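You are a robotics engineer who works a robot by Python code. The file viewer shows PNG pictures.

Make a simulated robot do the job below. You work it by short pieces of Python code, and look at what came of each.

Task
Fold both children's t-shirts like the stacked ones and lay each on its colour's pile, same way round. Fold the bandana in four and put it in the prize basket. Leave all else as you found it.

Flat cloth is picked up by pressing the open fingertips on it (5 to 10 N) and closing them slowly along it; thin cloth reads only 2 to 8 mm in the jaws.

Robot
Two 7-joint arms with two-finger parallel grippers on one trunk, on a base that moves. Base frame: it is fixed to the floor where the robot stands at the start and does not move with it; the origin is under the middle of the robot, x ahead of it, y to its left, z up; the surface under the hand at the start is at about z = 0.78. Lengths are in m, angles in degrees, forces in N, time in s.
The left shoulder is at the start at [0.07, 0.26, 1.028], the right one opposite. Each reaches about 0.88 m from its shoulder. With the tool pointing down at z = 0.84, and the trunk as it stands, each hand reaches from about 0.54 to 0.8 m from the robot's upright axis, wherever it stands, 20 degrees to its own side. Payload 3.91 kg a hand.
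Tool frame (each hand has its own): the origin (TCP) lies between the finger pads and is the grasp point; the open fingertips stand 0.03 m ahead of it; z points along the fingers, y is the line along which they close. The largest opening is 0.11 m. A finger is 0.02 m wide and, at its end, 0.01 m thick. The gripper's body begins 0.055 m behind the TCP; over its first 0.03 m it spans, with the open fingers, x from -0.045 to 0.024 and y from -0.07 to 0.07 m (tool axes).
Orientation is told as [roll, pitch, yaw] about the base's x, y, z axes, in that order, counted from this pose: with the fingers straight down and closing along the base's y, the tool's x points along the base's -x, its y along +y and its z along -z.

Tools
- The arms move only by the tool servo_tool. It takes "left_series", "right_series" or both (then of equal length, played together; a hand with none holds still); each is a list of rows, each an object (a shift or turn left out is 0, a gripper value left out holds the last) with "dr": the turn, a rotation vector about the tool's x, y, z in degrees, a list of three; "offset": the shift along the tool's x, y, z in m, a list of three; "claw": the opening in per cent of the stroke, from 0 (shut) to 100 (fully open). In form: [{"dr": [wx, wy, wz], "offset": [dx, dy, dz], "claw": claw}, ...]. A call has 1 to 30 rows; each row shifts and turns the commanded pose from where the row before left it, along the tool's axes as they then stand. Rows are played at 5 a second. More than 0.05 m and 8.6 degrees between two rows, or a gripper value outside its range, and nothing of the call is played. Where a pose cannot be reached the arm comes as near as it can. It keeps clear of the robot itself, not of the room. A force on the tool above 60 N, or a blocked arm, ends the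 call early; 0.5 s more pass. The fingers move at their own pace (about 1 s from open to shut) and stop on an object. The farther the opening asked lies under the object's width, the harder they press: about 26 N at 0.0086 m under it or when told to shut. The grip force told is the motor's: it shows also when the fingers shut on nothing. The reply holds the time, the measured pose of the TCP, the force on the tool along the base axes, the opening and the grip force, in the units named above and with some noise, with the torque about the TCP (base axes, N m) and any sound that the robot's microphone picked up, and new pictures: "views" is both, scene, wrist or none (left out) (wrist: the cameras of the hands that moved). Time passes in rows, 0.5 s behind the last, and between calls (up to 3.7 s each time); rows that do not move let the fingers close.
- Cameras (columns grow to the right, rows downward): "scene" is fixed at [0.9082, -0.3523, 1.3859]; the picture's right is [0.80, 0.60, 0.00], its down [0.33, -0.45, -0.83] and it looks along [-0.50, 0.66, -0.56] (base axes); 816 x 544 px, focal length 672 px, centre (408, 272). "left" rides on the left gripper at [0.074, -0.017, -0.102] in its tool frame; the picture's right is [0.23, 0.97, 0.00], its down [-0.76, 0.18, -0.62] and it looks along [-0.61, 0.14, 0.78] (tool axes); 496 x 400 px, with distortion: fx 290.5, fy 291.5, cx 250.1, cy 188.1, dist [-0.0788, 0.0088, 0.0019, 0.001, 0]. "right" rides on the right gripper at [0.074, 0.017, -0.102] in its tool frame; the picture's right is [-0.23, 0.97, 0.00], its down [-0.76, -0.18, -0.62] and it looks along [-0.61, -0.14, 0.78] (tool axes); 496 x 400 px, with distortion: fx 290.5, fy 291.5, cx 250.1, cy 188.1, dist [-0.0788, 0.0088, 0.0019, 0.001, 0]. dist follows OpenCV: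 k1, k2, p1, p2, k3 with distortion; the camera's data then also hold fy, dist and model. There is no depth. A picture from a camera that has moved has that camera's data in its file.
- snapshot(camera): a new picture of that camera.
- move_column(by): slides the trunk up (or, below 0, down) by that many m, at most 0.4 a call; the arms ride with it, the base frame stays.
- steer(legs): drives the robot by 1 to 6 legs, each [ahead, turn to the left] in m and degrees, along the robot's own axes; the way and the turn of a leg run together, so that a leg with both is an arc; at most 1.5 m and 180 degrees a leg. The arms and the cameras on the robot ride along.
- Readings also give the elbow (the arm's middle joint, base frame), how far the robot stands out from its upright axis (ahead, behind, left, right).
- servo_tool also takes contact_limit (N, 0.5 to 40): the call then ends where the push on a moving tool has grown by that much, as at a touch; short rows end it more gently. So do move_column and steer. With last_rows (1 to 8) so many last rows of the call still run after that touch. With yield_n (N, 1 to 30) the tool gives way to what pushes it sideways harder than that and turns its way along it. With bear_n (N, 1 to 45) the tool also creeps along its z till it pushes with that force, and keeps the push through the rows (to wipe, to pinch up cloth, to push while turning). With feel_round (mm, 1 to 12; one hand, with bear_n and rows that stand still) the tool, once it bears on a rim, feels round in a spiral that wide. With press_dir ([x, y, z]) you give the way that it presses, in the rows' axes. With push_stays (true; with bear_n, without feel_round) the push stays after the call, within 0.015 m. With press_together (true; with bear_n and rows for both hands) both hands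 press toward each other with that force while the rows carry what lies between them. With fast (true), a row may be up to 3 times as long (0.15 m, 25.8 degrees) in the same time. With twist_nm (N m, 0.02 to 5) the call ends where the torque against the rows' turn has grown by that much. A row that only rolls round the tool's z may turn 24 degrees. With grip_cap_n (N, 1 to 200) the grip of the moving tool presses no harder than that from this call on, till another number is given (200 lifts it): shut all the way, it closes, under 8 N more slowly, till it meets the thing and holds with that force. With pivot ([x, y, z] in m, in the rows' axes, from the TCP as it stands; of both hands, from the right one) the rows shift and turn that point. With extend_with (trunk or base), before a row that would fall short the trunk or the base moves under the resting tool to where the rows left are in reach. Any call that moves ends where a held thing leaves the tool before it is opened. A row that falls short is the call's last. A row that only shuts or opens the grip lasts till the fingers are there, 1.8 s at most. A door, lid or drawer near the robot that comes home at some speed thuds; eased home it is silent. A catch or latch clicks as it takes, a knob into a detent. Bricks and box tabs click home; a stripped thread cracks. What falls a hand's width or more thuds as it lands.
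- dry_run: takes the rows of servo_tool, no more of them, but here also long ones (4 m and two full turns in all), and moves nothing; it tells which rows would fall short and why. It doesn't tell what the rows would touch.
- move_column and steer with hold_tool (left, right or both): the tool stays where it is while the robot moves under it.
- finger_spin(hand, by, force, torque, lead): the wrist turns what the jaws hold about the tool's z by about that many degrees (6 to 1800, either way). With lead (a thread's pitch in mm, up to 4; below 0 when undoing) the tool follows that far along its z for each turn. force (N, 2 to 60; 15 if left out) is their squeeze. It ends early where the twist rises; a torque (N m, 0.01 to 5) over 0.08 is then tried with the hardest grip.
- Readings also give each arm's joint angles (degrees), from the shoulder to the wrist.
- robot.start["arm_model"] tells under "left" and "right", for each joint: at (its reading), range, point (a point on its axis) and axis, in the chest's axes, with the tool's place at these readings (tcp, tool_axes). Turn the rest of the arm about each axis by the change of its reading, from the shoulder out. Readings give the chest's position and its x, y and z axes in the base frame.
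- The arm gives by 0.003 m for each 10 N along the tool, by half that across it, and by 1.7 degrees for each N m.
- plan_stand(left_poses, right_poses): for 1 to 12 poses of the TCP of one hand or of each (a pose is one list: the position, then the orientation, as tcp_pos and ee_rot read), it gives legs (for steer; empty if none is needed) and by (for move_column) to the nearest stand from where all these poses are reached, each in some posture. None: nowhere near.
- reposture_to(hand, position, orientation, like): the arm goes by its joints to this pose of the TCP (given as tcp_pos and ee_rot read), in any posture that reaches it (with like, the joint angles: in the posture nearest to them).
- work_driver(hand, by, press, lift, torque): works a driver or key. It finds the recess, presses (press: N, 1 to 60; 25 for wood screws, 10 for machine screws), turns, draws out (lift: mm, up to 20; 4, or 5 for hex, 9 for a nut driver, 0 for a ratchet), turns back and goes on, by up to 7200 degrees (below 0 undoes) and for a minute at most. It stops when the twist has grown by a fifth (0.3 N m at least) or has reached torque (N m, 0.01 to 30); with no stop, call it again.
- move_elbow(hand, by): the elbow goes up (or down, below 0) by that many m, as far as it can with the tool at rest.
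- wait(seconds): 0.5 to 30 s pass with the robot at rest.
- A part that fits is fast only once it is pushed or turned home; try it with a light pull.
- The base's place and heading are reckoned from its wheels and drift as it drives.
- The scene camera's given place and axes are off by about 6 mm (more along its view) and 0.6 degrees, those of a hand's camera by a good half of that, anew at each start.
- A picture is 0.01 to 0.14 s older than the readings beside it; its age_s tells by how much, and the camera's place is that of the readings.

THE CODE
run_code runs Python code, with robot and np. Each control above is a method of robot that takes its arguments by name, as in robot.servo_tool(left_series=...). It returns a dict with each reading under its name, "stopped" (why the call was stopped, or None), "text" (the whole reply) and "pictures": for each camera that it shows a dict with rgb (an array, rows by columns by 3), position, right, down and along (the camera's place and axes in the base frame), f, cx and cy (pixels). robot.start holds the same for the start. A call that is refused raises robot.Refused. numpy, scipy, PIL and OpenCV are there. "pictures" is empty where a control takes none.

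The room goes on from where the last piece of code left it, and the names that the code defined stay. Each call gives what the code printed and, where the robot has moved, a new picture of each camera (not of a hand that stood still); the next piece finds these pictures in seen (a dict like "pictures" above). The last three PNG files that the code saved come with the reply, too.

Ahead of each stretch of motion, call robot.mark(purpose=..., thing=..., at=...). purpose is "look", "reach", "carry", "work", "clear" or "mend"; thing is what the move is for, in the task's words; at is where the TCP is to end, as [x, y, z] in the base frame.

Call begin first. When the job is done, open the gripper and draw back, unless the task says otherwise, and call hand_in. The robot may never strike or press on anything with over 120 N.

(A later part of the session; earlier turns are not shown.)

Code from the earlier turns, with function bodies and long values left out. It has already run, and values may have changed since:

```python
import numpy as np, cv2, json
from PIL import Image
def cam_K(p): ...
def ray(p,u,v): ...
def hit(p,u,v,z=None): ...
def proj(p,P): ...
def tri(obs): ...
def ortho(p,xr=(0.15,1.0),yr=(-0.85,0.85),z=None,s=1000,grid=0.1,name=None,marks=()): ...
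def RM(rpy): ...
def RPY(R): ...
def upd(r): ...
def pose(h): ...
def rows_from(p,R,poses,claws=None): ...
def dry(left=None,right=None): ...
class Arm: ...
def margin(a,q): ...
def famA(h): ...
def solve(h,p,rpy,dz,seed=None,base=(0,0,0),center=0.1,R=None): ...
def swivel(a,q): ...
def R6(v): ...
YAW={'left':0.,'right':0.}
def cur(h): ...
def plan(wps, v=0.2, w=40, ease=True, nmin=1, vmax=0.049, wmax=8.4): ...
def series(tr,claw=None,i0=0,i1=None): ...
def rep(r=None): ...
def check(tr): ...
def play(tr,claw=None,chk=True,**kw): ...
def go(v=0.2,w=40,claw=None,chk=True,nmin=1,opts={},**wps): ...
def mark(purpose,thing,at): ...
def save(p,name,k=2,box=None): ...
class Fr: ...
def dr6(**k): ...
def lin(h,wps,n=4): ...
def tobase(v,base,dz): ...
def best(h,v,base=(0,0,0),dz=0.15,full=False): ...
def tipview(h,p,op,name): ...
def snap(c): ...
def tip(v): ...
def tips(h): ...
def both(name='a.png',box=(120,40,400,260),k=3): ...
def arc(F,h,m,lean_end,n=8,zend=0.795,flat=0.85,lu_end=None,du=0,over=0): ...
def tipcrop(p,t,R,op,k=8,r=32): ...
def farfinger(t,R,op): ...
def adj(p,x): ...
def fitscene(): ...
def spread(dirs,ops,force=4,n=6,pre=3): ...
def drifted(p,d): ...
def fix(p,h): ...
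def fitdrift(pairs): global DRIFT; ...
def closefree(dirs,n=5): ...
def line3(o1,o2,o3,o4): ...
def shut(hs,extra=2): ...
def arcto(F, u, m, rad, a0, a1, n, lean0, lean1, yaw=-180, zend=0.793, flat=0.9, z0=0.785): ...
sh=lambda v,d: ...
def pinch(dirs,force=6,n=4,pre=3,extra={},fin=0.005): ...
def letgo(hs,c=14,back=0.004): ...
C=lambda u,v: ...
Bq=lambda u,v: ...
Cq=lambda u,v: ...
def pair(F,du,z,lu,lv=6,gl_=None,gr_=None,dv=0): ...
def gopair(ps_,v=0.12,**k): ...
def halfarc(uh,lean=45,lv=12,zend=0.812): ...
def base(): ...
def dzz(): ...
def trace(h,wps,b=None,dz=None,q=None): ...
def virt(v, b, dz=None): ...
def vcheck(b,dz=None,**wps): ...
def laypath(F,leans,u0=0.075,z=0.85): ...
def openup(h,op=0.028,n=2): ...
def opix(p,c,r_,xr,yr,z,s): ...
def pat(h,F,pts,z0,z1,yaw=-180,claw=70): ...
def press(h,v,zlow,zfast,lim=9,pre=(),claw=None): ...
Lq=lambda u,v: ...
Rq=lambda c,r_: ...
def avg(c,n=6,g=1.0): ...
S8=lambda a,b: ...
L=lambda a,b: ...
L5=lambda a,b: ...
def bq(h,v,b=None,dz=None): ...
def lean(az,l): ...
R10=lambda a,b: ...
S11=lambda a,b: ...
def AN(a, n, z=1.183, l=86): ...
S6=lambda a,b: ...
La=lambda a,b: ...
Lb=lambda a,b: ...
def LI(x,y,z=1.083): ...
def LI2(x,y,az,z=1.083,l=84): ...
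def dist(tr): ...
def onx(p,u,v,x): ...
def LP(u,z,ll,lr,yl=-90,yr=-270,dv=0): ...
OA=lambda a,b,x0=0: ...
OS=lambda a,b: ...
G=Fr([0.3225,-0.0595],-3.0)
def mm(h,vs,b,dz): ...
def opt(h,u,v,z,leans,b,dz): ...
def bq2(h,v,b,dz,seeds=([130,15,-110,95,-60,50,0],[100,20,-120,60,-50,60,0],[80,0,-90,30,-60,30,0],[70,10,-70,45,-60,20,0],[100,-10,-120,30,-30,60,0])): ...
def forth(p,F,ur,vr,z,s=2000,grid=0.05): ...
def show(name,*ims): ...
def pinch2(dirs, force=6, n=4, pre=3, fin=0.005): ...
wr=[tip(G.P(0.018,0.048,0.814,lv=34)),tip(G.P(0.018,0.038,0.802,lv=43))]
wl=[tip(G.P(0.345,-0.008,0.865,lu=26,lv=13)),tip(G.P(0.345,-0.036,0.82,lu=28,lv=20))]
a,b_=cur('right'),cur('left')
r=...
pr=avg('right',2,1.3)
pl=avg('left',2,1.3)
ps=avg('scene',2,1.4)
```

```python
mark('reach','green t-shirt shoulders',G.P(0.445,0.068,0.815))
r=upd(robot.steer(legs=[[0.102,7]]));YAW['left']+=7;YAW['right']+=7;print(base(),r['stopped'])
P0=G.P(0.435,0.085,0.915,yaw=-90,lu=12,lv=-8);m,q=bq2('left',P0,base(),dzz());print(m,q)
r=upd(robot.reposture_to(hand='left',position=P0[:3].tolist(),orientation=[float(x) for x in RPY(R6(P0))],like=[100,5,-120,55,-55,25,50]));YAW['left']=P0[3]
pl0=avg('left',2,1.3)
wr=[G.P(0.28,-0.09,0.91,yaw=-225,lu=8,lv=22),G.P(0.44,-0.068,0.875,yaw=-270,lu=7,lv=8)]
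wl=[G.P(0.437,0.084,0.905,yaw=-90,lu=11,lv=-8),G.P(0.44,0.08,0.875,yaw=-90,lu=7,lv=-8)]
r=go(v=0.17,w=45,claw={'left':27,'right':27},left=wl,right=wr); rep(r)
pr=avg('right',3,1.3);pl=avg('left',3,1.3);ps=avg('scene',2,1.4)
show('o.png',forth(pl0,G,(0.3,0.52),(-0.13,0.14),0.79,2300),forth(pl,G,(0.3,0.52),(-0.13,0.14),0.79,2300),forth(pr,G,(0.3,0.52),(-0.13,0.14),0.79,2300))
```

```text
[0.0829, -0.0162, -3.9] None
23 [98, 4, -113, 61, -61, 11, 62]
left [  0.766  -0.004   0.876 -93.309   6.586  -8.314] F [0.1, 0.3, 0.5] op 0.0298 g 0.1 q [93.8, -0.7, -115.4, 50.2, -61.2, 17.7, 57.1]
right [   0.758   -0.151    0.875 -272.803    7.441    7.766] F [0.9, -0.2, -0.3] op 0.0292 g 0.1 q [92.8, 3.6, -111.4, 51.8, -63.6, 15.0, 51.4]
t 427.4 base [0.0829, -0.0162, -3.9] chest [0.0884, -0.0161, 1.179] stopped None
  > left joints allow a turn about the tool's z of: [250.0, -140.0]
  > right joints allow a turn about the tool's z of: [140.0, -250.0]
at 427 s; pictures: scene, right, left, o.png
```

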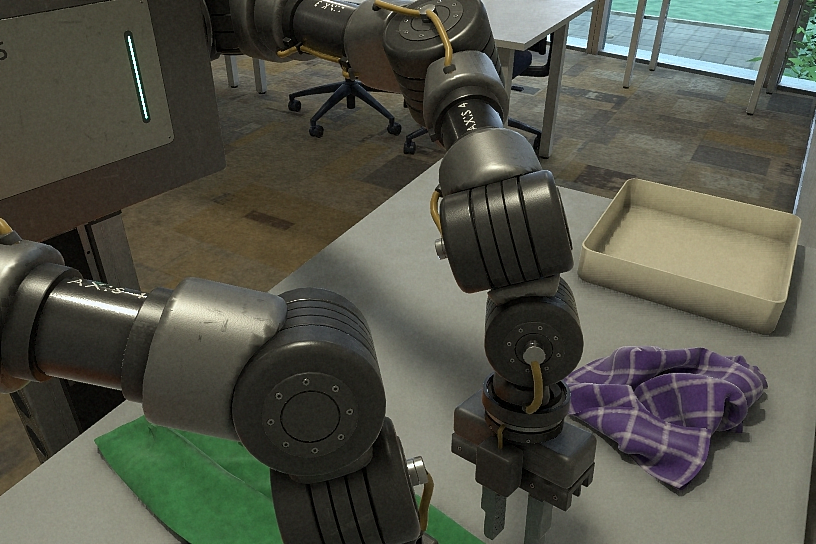

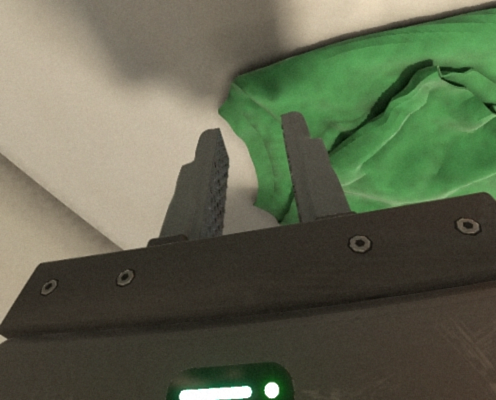

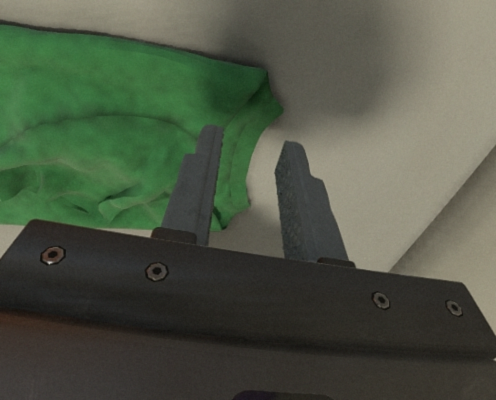

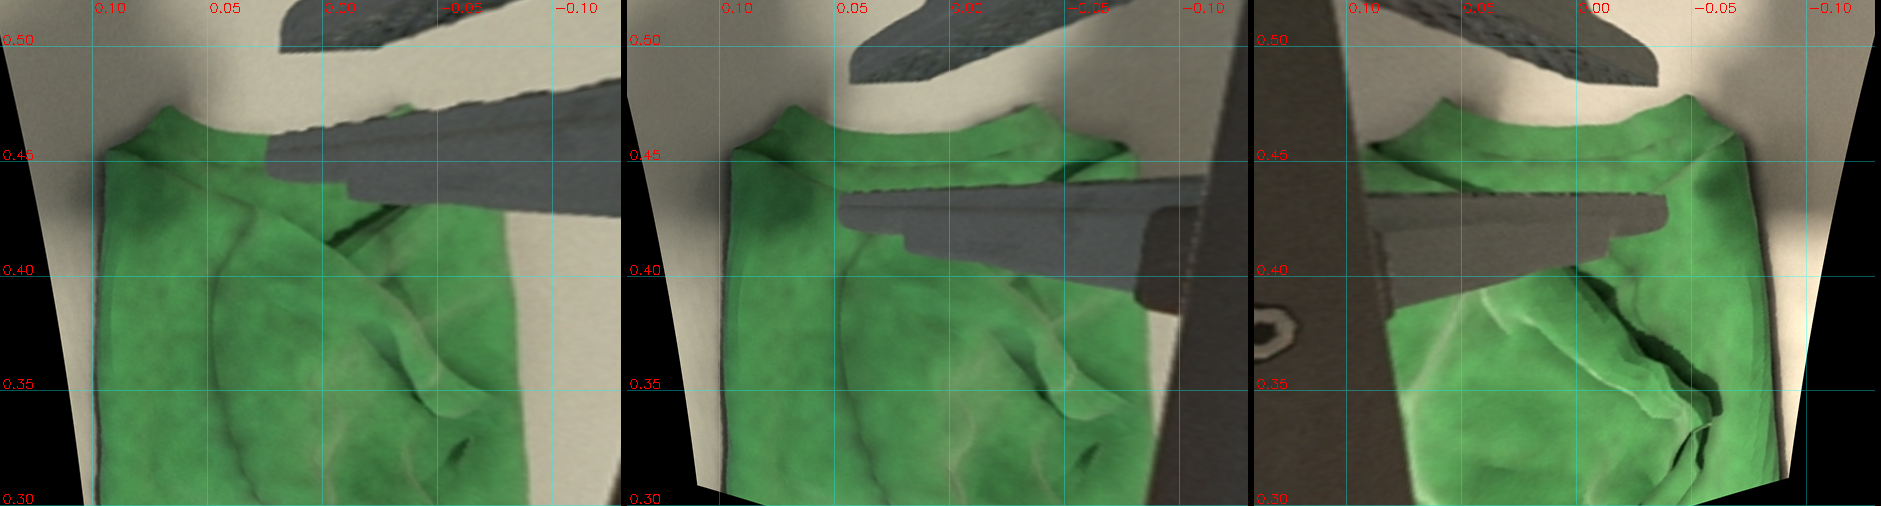

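```python
gl=G.P(0.4475,0.078,0.792,yaw=-90,lu=3,lv=-7);gr=G.P(0.451,-0.056,0.792,yaw=-270,lu=3,lv=7)
r=go(v=0.08,w=20,left=[tip(sh(gl,[0,0,0.02])),tip(gl)],right=[tip(sh(gr,[0,0,0.02])),tip(gr)])
r=pinch2({'left':-G.u,'right':-G.u},pre=5); rep(r)
print(np.round(G.inv(tips('left')),3),np.round(G.inv(tips('right')),3))
def HP(u,z,lu,lv=8,dv=0.0,w=0.067,du=0.0015): return tip(G.P(u-du,0.011+dv+w,z,yaw=-90,lu=lu,lv=-lv)),tip(G.P(u+du,0.011+dv-w,z,yaw=-270,lu=lu,lv=lv))
def go2(way,**k): return go(left=[w[0] for w in way],right=[w[1] for w in way],**k)
mark('work','green t-shirt half fold',G.P(0.22,0.078,0.82))
r=go2([HP(0.437,0.83,7),HP(0.455,0.92,15),HP(0.475,0.995,22,dv=-0.004)],v=0.12,w=20); rep(r)
pr=avg('right',1,1.3);pl=avg('left',1,1.3);ps=avg('scene',1,1.5); save(ps,'s.png',2.5,(50,250,630,544))
show('b.png',np.array(Image.fromarray(pl['rgb'][:260,0:400]).resize((900,585))),np.array(Image.fromarray(pr['rgb'][:260,96:]).resize((900,585))))
```

```text
left [  0.76   -0.001   0.814 -93.113   2.706  -7.061] F [1.3, 0.3, 5.3] op 0.0043 g 4.3 q [86.8, -6.4, -120.8, 36.4, -60.2, 24.0, 52.0]
right [   0.758   -0.14     0.816 -273.179    3.448    6.422] F [2.4, -0.1, 6.1] op 0.0037 g 3.1 q [85.7, -6.5, -119.5, 31.3, -62.8, 24.8, 44.9]
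t 431.4 base [0.083, -0.0162, -3.9] chest [0.0876, -0.0153, 1.1791] stopped None
  > left joints allow a turn about the tool's z of: [250.0, -140.0]
  > right joints allow a turn about the tool's z of: [140.0, -240.0]
[0.436 0.077] [ 0.441 -0.054]
left [  0.788  -0.005   1.019 -93.082  21.4    -9.158] F [0.1, 0.1, 1.2] op 0.0043 g 3.8 q [106.4, 5.4, -106.8, 64.9, -65.4, 5.7, 63.6]
right [   0.784   -0.15     1.019 -272.984   22.352    7.149] F [0.6, 0.0, -0.8] op 0.0019 g 25.6 q [104.5, 9.4, -102.7, 65.3, -67.1, 3.7, 57.3]
t 434.1 base [0.083, -0.0162, -3.9] chest [0.0891, -0.0154, 1.1784] stopped None
  > left joints allow a turn about the tool's z of: [260.0, -120.0]
  > right joints allow a turn about the tool's z of: [120.0, -250.0]
at 434 s; pictures: scene, right, left, s.png, b.png
```

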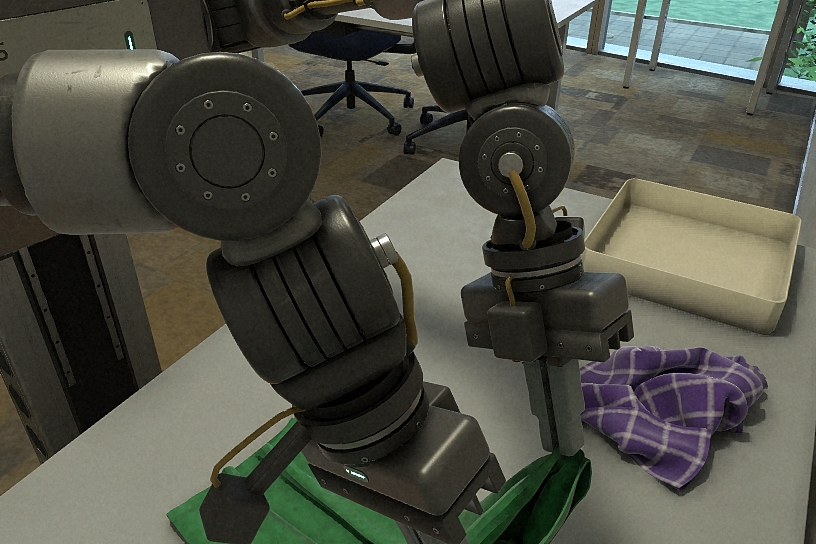

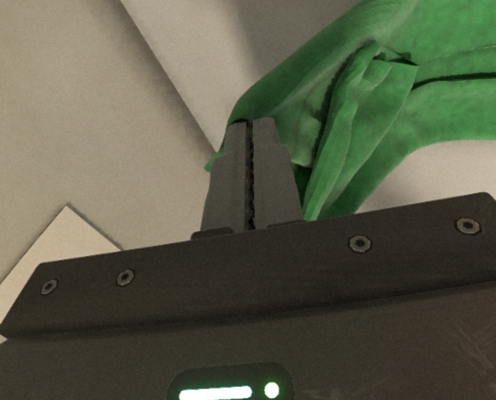

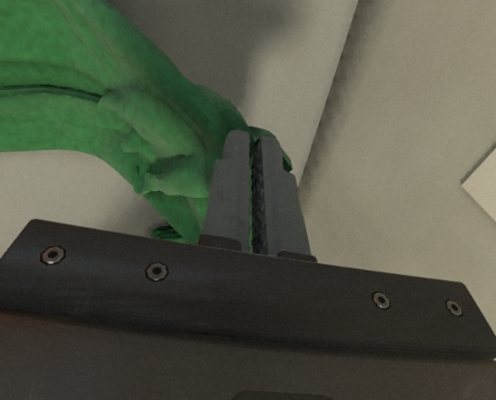

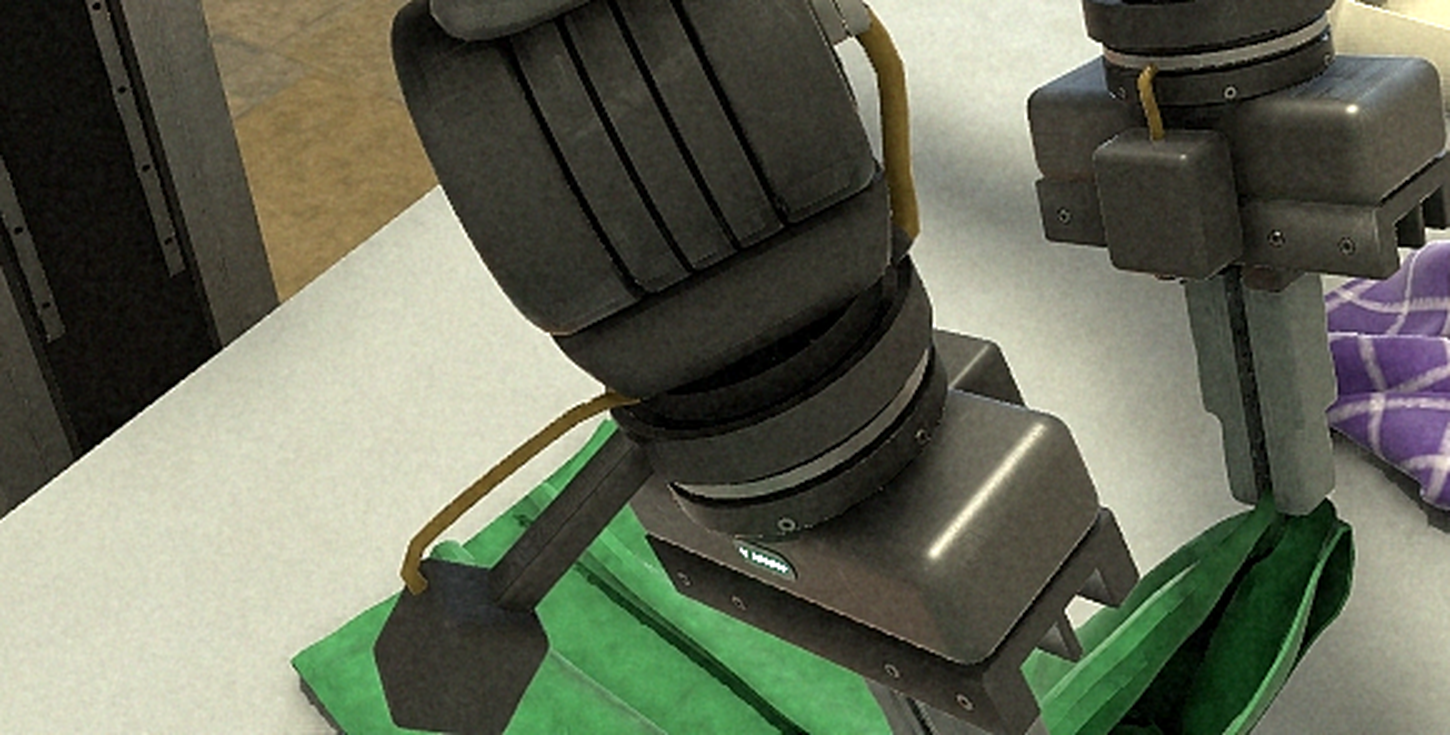

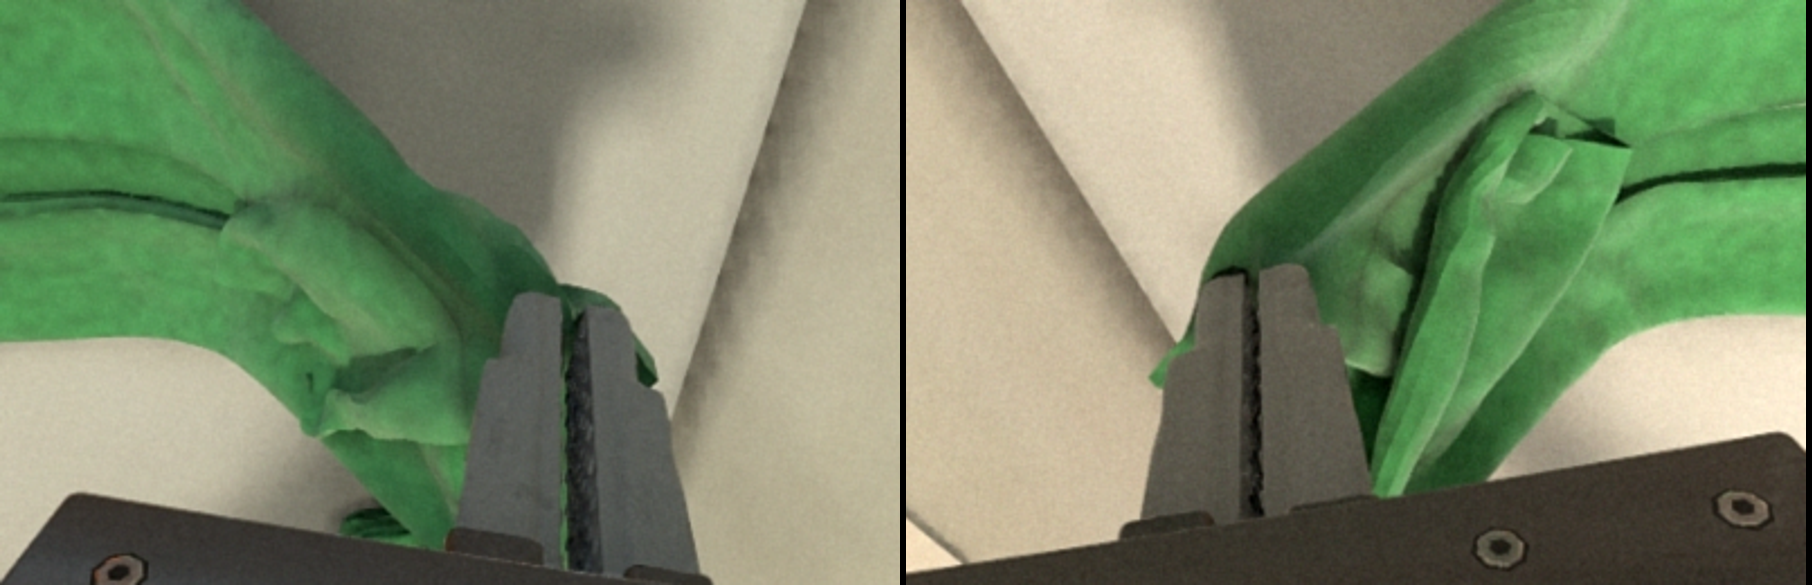

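```python
show('o.png',forth(ps,G,(0.05,0.4),(-0.14,0.14),0.788,2300),forth(pl,G,(0.05,0.4),(-0.14,0.14),0.788,2300),forth(pr,G,(0.05,0.4),(-0.14,0.14),0.788,2300))
print(proj(ps,tips('left')), np.round(G.inv(tips('left')),3))
save(ps,'s.png',8,(500,400,620,544))
```

```text
[562.09421746 449.16448828] [0.473 0.075]
at 434 s; pictures: o.png, s.png
```

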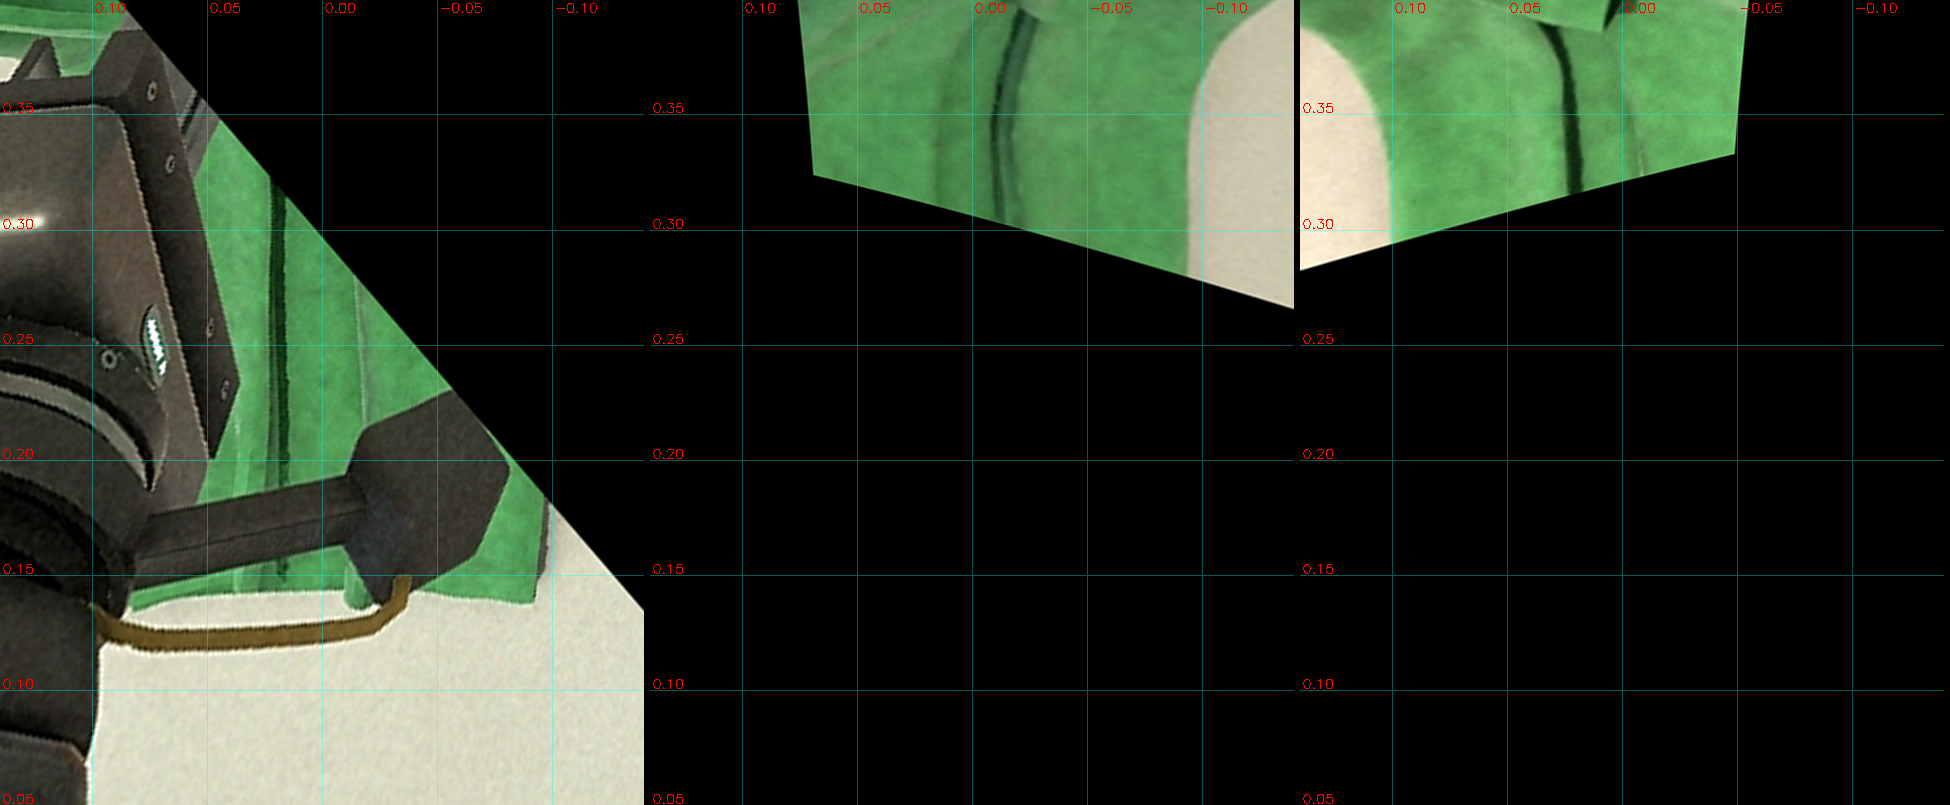

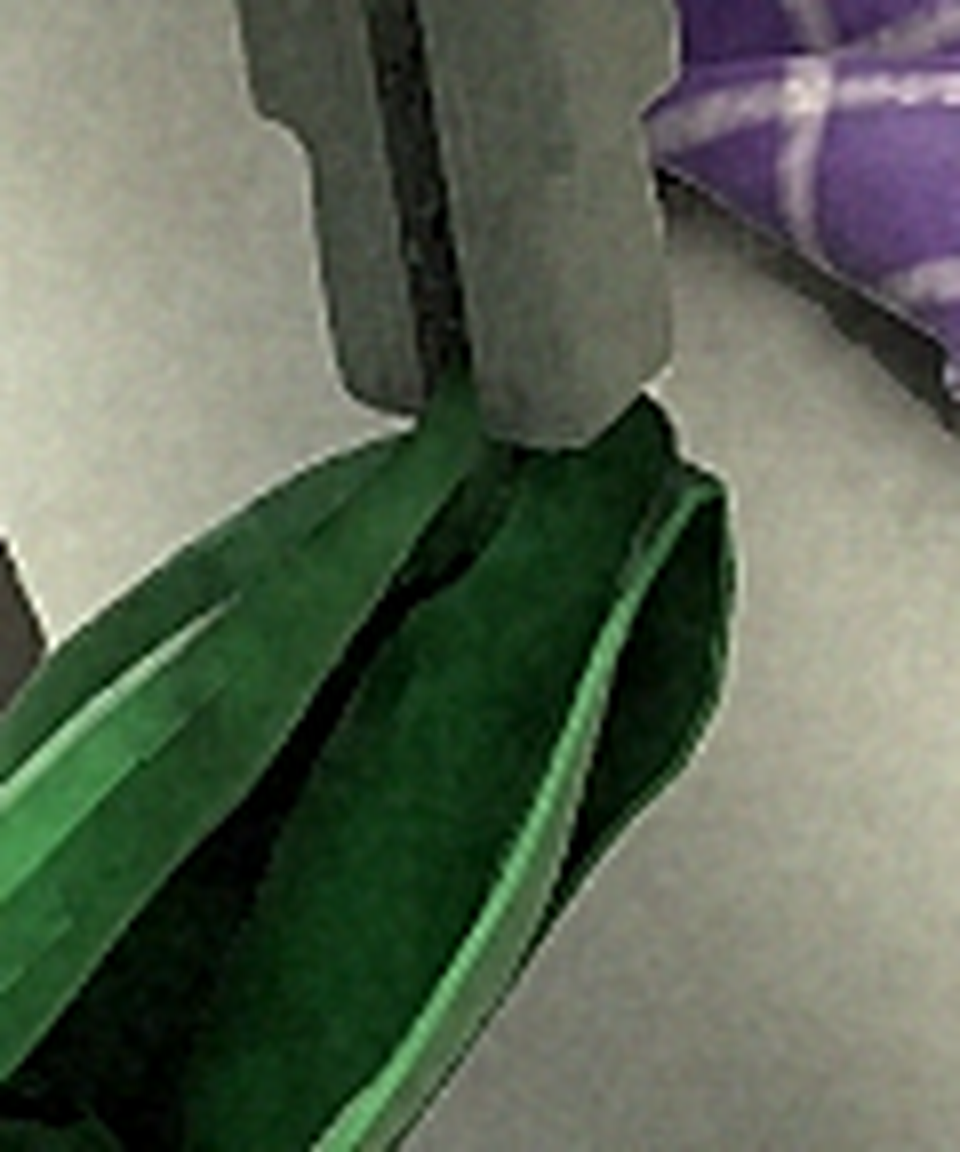

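```python
way=[HP(0.505,0.998,26,dv=-0.006),HP(0.44,1.0,28,dv=-0.008),HP(0.35,0.985,33,dv=-0.01),HP(0.26,0.93,40,lv=10,dv=-0.012),HP(0.208,0.865,46,lv=12,dv=-0.012),HP(0.192,0.835,48,lv=12,dv=-0.012)]
r=go2(way,v=0.12,w=20); rep(r)
pr=avg('right',1,1.3);pl=avg('left',1,1.3);ps=avg('scene',1,1.5); save(ps,'s.png',3.5,(130,330,560,544))
show('b.png',np.array(Image.fromarray(pl['rgb'][:260,0:496]).resize((992,520))),np.array(Image.fromarray(pr['rgb'][:260,0:]).resize((992,520))))
show('o.png',forth(ps,G,(0.1,0.45),(-0.14,0.14),0.795,2300),forth(pl,G,(0.1,0.45),(-0.14,0.14),0.795,2300),forth(pr,G,(0.1,0.45),(-0.14,0.14),0.795,2300))
```

```text
NOT MOVED: left hand would fall short: row 17, 18, 19 (row 17: joint 2, 5, 7 at its end (1 is at the shoulder); short by 0.016 m and 1.0 degrees; another posture of the arm reaches the last pose; with extend_with the robot looks for a place from which the rows are in reach)
right hand would fall short: row 17, 18, 19 (row 17: joint 2, 3, 7 at its end (1 is at the shoulder); short by 0.016 m and 1.0 degrees; another posture of the arm reaches the last pose; with extend_with the robot looks for a place from which the rows are in reach)
Traceback (most recent call last):
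  File "code157", line 2, in <module>
    r=go2(way,v=0.12,w=20); rep(r)
  File "code155", line 6, in go2
    def go2(way,**k): return go(left=[w[0] for w in way],right=[w[1] for w in way],**k)
                             ~~^^^^^^^^^^^^^^^^^^^^^^^^^^^^^^^^^^^^^^^^^^^^^^^^^^^^^^^^
  File "code8", line 65, in go
    return play(plan(wps,v,w,nmin=nmin),claw,chk,**opts)
  File "code8", line 57, in play
    print('NOT MOVED:',t);raise RuntimeError('dry run')
                          ^^^^^^^^^^^^^^^^^^^^^^^^^^^^^
RuntimeError: dry run
at 434 s; pictures: scene
```

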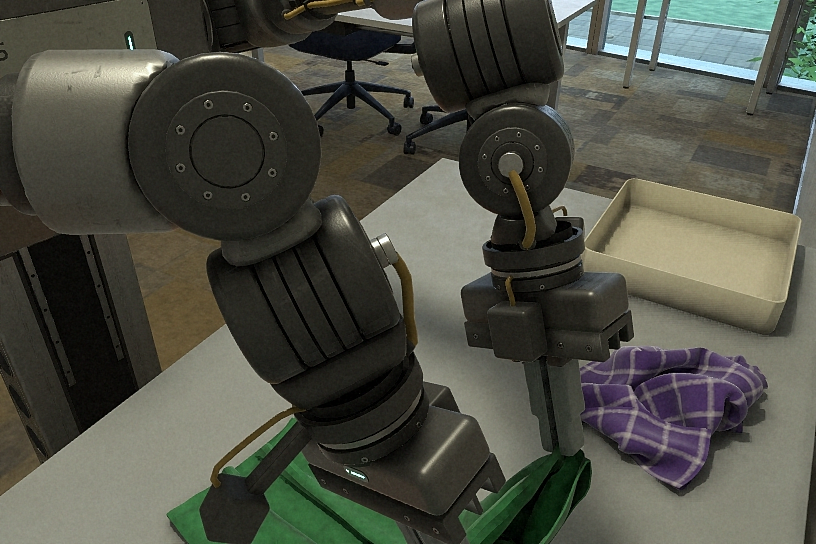

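```python
trace('left',[w[0] for w in way])
b=base()
for back in (0.0,0.06,0.10):
    bb=(b[0]-back*np.cos(np.radians(b[2])),b[1]-back*np.sin(np.radians(b[2])),b[2])
    ww=[HP(0.44,1.0,28,dv=-0.008)]+way[2:]+[HP(0.185,0.812,50,lv=12,dv=-0.012),HP(0.15,0.845,50,lv=12,dv=-0.012)]
    print(back,vcheck(bb,left=[w[0] for w in ww],right=[w[1] for w in ww])[:260])
```

```text
[  0.82  -0.01   1.02 -93.    25.55  -9.35] q [ 106.    3. -109.   57.  -62.    6.   59.] m 22 err 0.0 elbow [0.54 0.2  1.27]
[  0.75  -0.01   1.03 -93.    27.54  -9.45] q [ 110.    9. -109.   82.  -62.   -4.   76.] m 22 err 0.0 elbow [0.53 0.24 1.3 ]
[  0.66  -0.01   1.01 -93.    32.54  -9.72] q [ 114.   10. -112.  109.  -63.  -17.   99.] m 21 err 0.0 elbow [0.52 0.25 1.32]
[  0.57  -0.     0.95 -93.    39.42 -12.08] q [ 115.   -3. -123.  130.  -66.  -38.  132.] m 14 err 0.0 elbow [0.51 0.17 1.32]
[  0.51   0.     0.89 -93.    45.31 -14.39] q [ 106.  -22. -137.  134.  -83.  -53.  169.] m 1 err 0.007 elbow [0.5  0.05 1.25]
[  0.49   0.     0.85 -93.    47.31 -14.5 ] q [ 100.  -22. -140.  131.  -83.  -57.  167.] m 1 err 0.02 elbow [0.5  0.06 1.22]
0.0 left hand would fall short: row 9, 10, 11, 12 (row 9: joint 2, 5, 7 at its end (1 is at the shoulder); short by 0.025 m and 2.0 degrees; another posture of the arm reaches the last pose; with extend_with the robot looks for a place from which the rows are in r
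0.06 left hand would fall short: row 11, 12 (row 11: joint 2, 3, 5 at its end (1 is at the shoulder); short by 0.02 m and 1.0 degrees; another posture of the arm reaches the last pose; with extend_with the robot looks for a place from which the rows are in reach)
r
0.1 right hand would fall short: row 13 (row 13: the arm would meet the other arm; short by 0.013 m and 0.0 degrees; another posture of the arm reaches the last pose; with extend_with the robot looks for a place from which the rows are in reach)
at 434 s; pictures: scene
```

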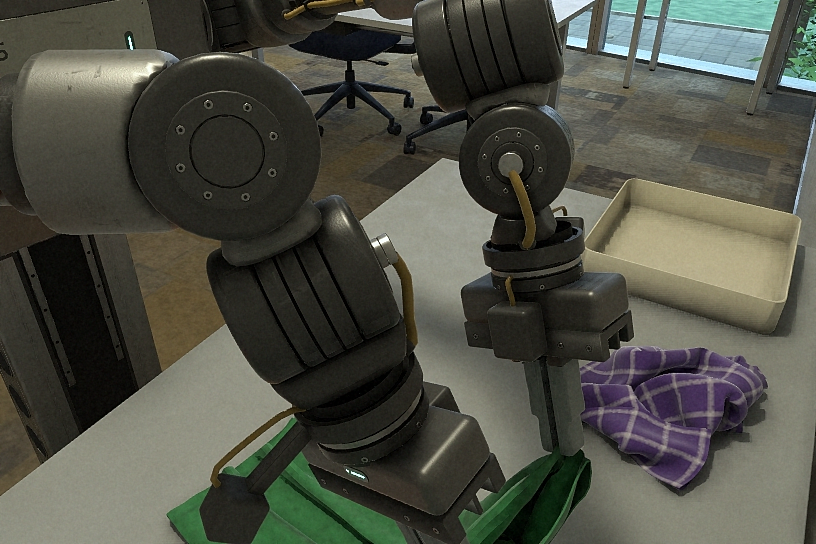

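```python
for back in (0.0,0.10):
  for lv in (16,22):
    bb=(b[0]-back*np.cos(np.radians(b[2])),b[1]-back*np.sin(np.radians(b[2])),b[2])
    ww=[HP(0.41,1.0,28,lv=10,dv=-0.008),HP(0.34,0.982,33,lv=lv-3,dv=-0.01),HP(0.26,0.93,39,lv=lv,dv=-0.012),HP(0.208,0.865,45,lv=lv,dv=-0.012),HP(0.192,0.835,47,lv=lv,dv=-0.012),HP(0.185,0.812,48,lv=lv,dv=-0.012),HP(0.15,0.845,48,lv=lv,dv=-0.012,w=0.08)]
    print(back,lv,vcheck(bb,left=[w[0] for w in ww],right=[w[1] for w in ww])[:200])
```

```text
0.0 16 left hand would fall short: row 9, 10, 11, 12 (row 9: joint 2, 7 at its end (1 is at the shoulder); short by 0.021 m and 2.0 degrees; another posture of the arm reaches the last pose; with extend_with
0.0 22 left hand would fall short: row 9, 10, 11, 12 (row 9: joint 7 at its end (1 is at the shoulder); short by 0.026 m and 2.0 degrees; another posture of the arm reaches the last pose; with extend_with th
0.1 16 every row is in reach
0.1 22 every row is in reach
at 434 s; pictures: scene
```

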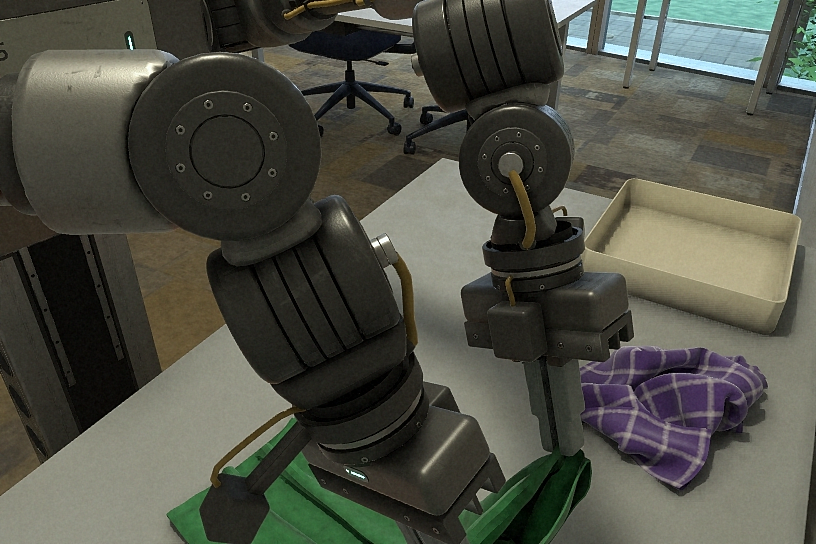

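```python
r=upd(robot.steer(legs=[[-0.125,0]]));print(base(),np.round(G.inv(tips('left')),3),np.round(G.inv(tips('right')),3))
way=[HP(0.30,0.978,31,lv=11,dv=-0.008),HP(0.23,0.93,39,lv=15,dv=-0.011),HP(0.178,0.865,45,lv=16,dv=-0.012),HP(0.163,0.835,47,lv=16,dv=-0.012)]
r=go2(way,v=0.11,w=20); rep(r)
pr=avg('right',1,1.3);pl=avg('left',1,1.3);ps=avg('scene',1,1.5); save(ps,'s.png',3.5,(100,330,530,544))
show('b.png',np.array(Image.fromarray(pl['rgb'][:260,0:496]).resize((992,520))),np.array(Image.fromarray(pr['rgb'][:260,0:]).resize((992,520))))
show('o.png',forth(ps,G,(0.08,0.43),(-0.14,0.14),0.795,2300),forth(pl,G,(0.08,0.43),(-0.14,0.14),0.795,2300),forth(pr,G,(0.08,0.43),(-0.14,0.14),0.795,2300))
```

```text
[-0.0346, -0.0074, -4.0] [0.351 0.077] [ 0.354 -0.059]
left [  0.464   0.006   0.856 -92.838  46.472 -18.217] F [0.5, 0.8, 3.8] op 0.0041 g 3.1 q [88.8, 5.3, -118.8, 120.7, -74.0, -64.9, 119.8]
right [   0.46    -0.142    0.855 -272.914   47.829   13.912] F [0.7, 0.0, -0.2] op 0.0019 g 26.4 q [80.6, 27.4, -109.9, 125.2, -46.5, -67.3, 73.9]
t 440.6 base [-0.0346, -0.0074, -4.0] chest [-0.0349, -0.0049, 1.1778] stopped None
  > left joints allow a turn about the tool's z of: [300.0, -60.0]
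  > right joints allow a turn about the tool's z of: [110.0, -270.0]
at 441 s; pictures: scene, right, left, s.png, b.png, o.png
```

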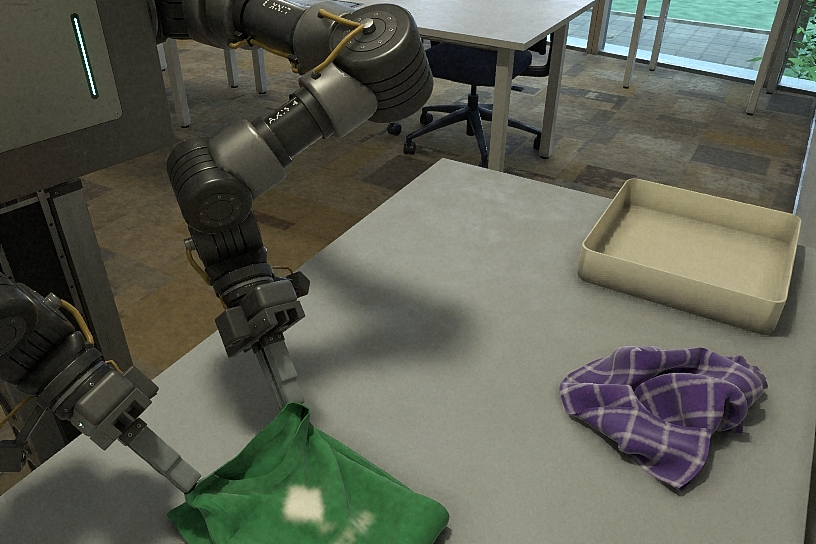

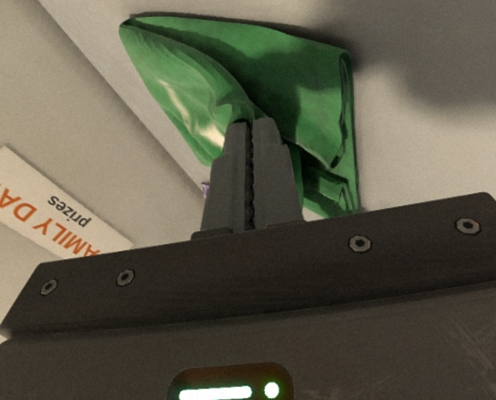

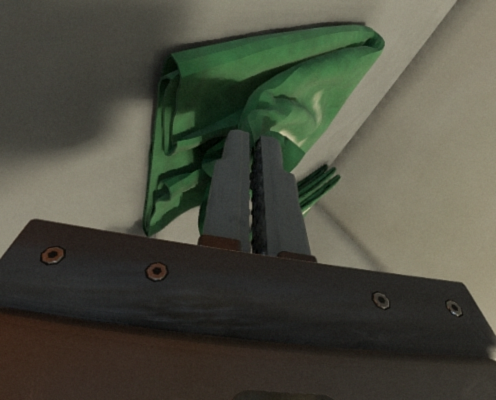

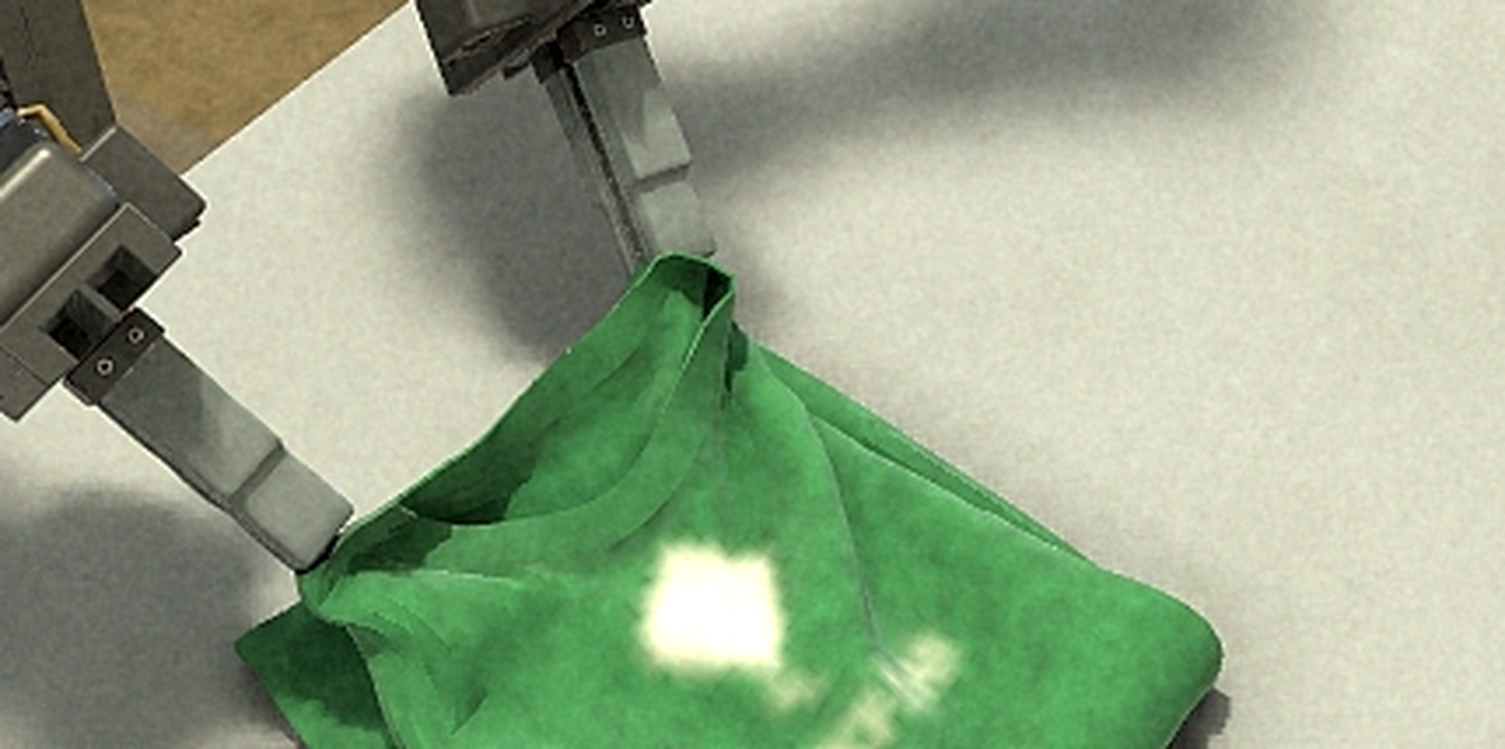

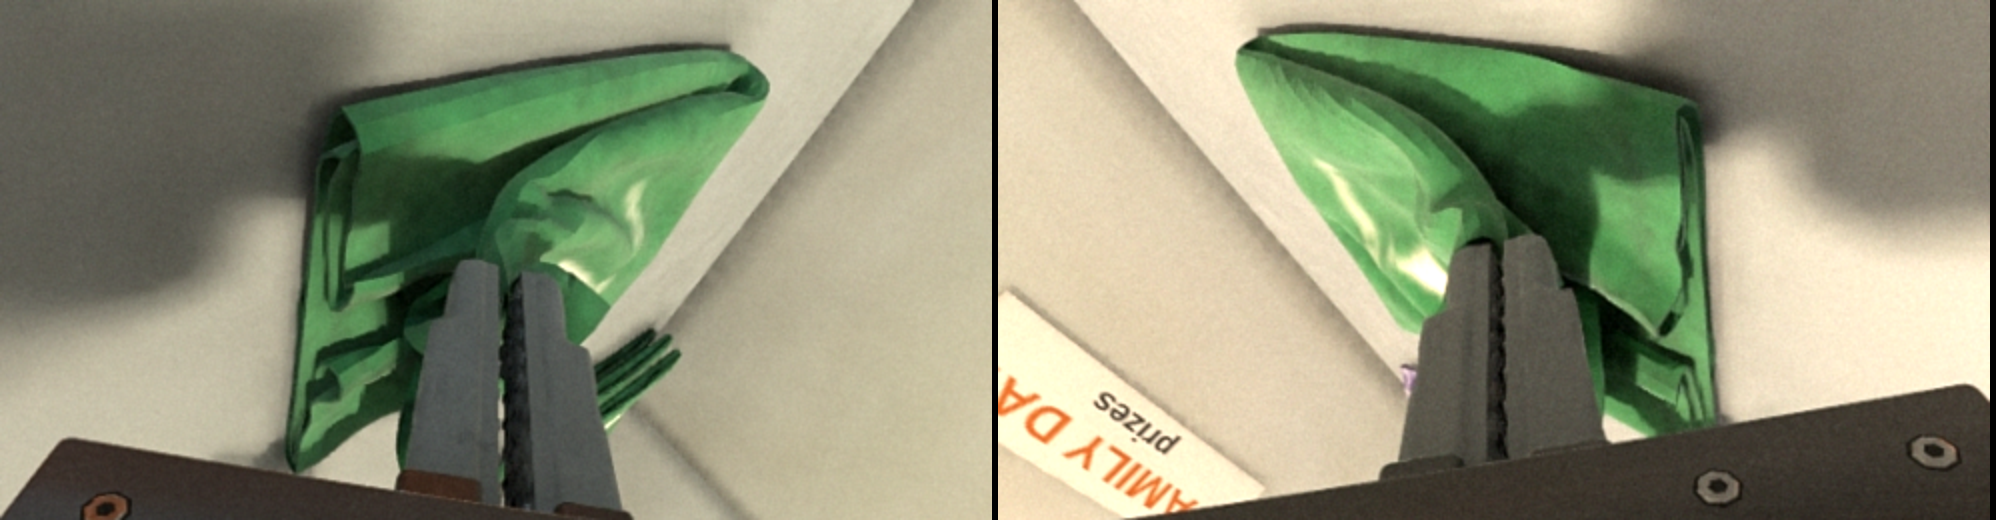

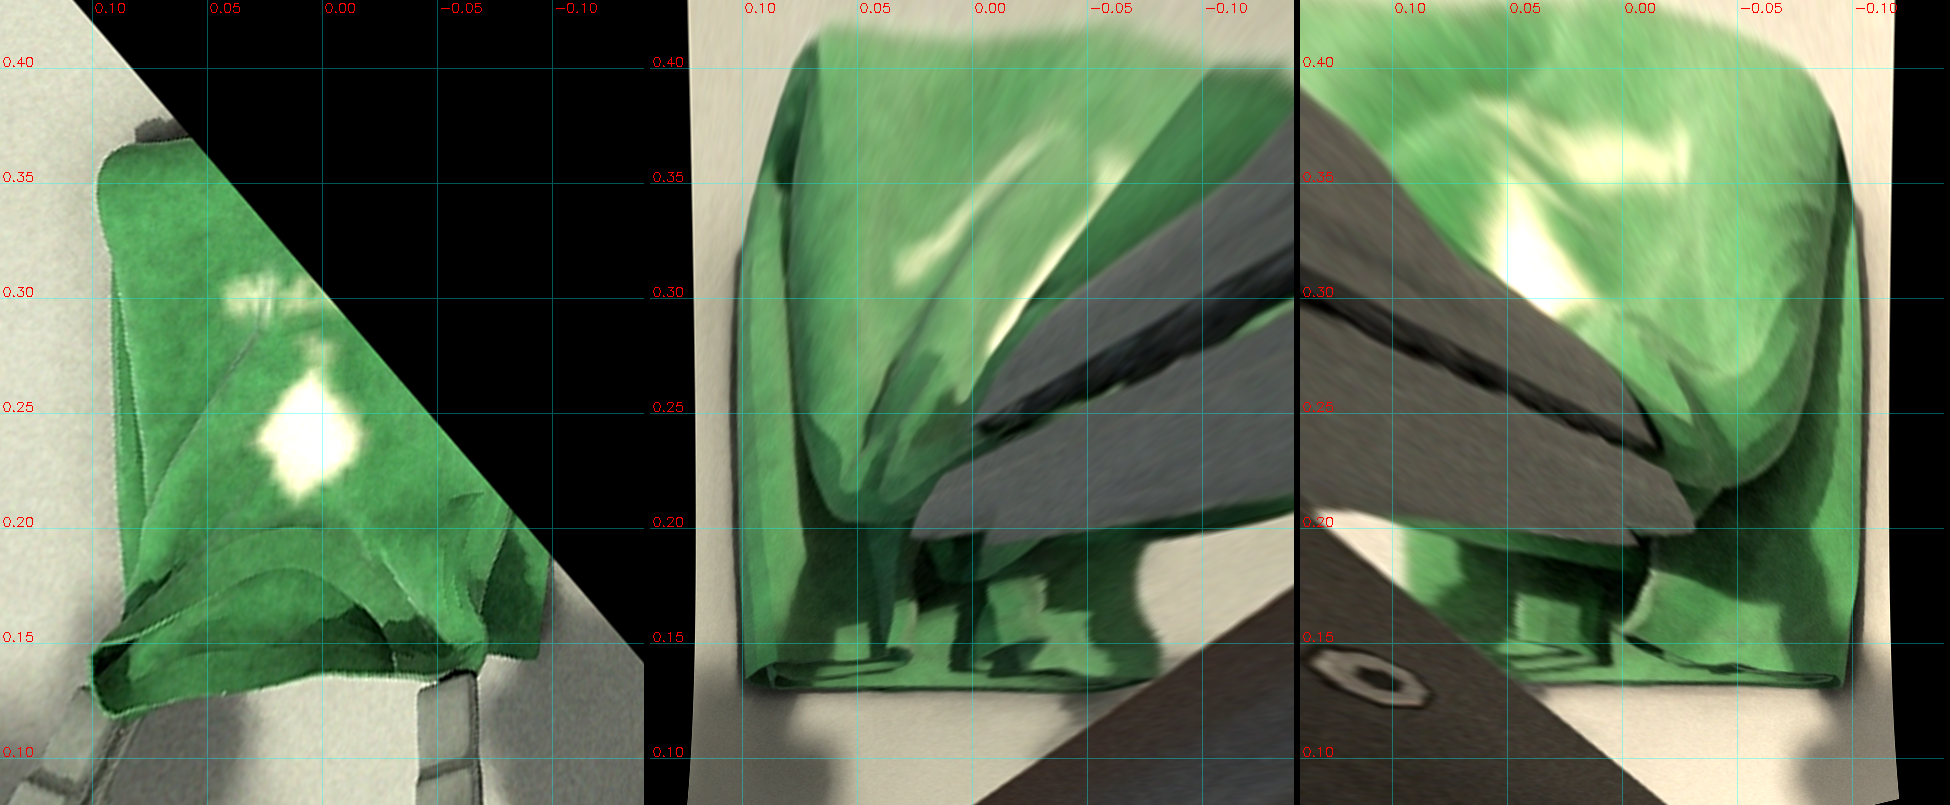

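```python
r=go2([HP(0.150,0.824,48,lv=16,dv=-0.011,w=0.069),HP(0.140,0.811,48,lv=16,dv=-0.011,w=0.071)],v=0.05,w=20)
mark('clear','green t-shirt',G.P(0.1,0.0,0.88))
r=letgo(['left','right'],c=16)
a,b_=cur('left'),cur('right')
r=go(v=0.08,left=[sh(a,-0.018*R6(a)[:,2]),G.P(0.105,0.105,0.88,yaw=-90,lu=38,lv=-16)],right=[sh(b_,-0.018*R6(b_)[:,2]),G.P(0.105,-0.105,0.88,yaw=-270,lu=38,lv=16)]); rep(r)
pr=avg('right',2,1.3);pl=avg('left',2,1.3);ps=avg('scene',2,1.4); save(ps,'s.png',3.5,(100,330,530,544))
show('b.png',np.array(Image.fromarray(pl['rgb'][:260,0:496]).resize((992,520))),np.array(Image.fromarray(pr['rgb'][:260,0:]).resize((992,520))))
show('o.png',forth(ps,G,(0.08,0.43),(-0.14,0.14),0.80,2300),forth(pl,G,(0.08,0.43),(-0.14,0.14),0.80,2300),forth(pr,G,(0.08,0.43),(-0.14,0.14),0.80,2300))
```

```text
left [  0.433   0.039   0.88  -92.834  37.077 -17.611] F [0.3, 0.3, 2.9] op 0.018 g 0.1 q [101.2, 6.5, -126.3, 131.2, -61.9, -53.8, 122.0]
right [   0.422   -0.169    0.88  -273.009   38.788   13.53 ] F [0.7, -0.1, -0.9] op 0.0179 g 0.0 q [89.0, 27.4, -110.3, 134.2, -65.8, -55.4, 98.1]
t 445.8 base [-0.0346, -0.0074, -4.0] chest [-0.0349, -0.0053, 1.1782] stopped None
  > left joints allow a turn about the tool's z of: [290.0, -50.0]
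  > right joints allow a turn about the tool's z of: [70.0, -270.0]
at 446 s; pictures: scene, right, left, s.png, b.png, o.png
```

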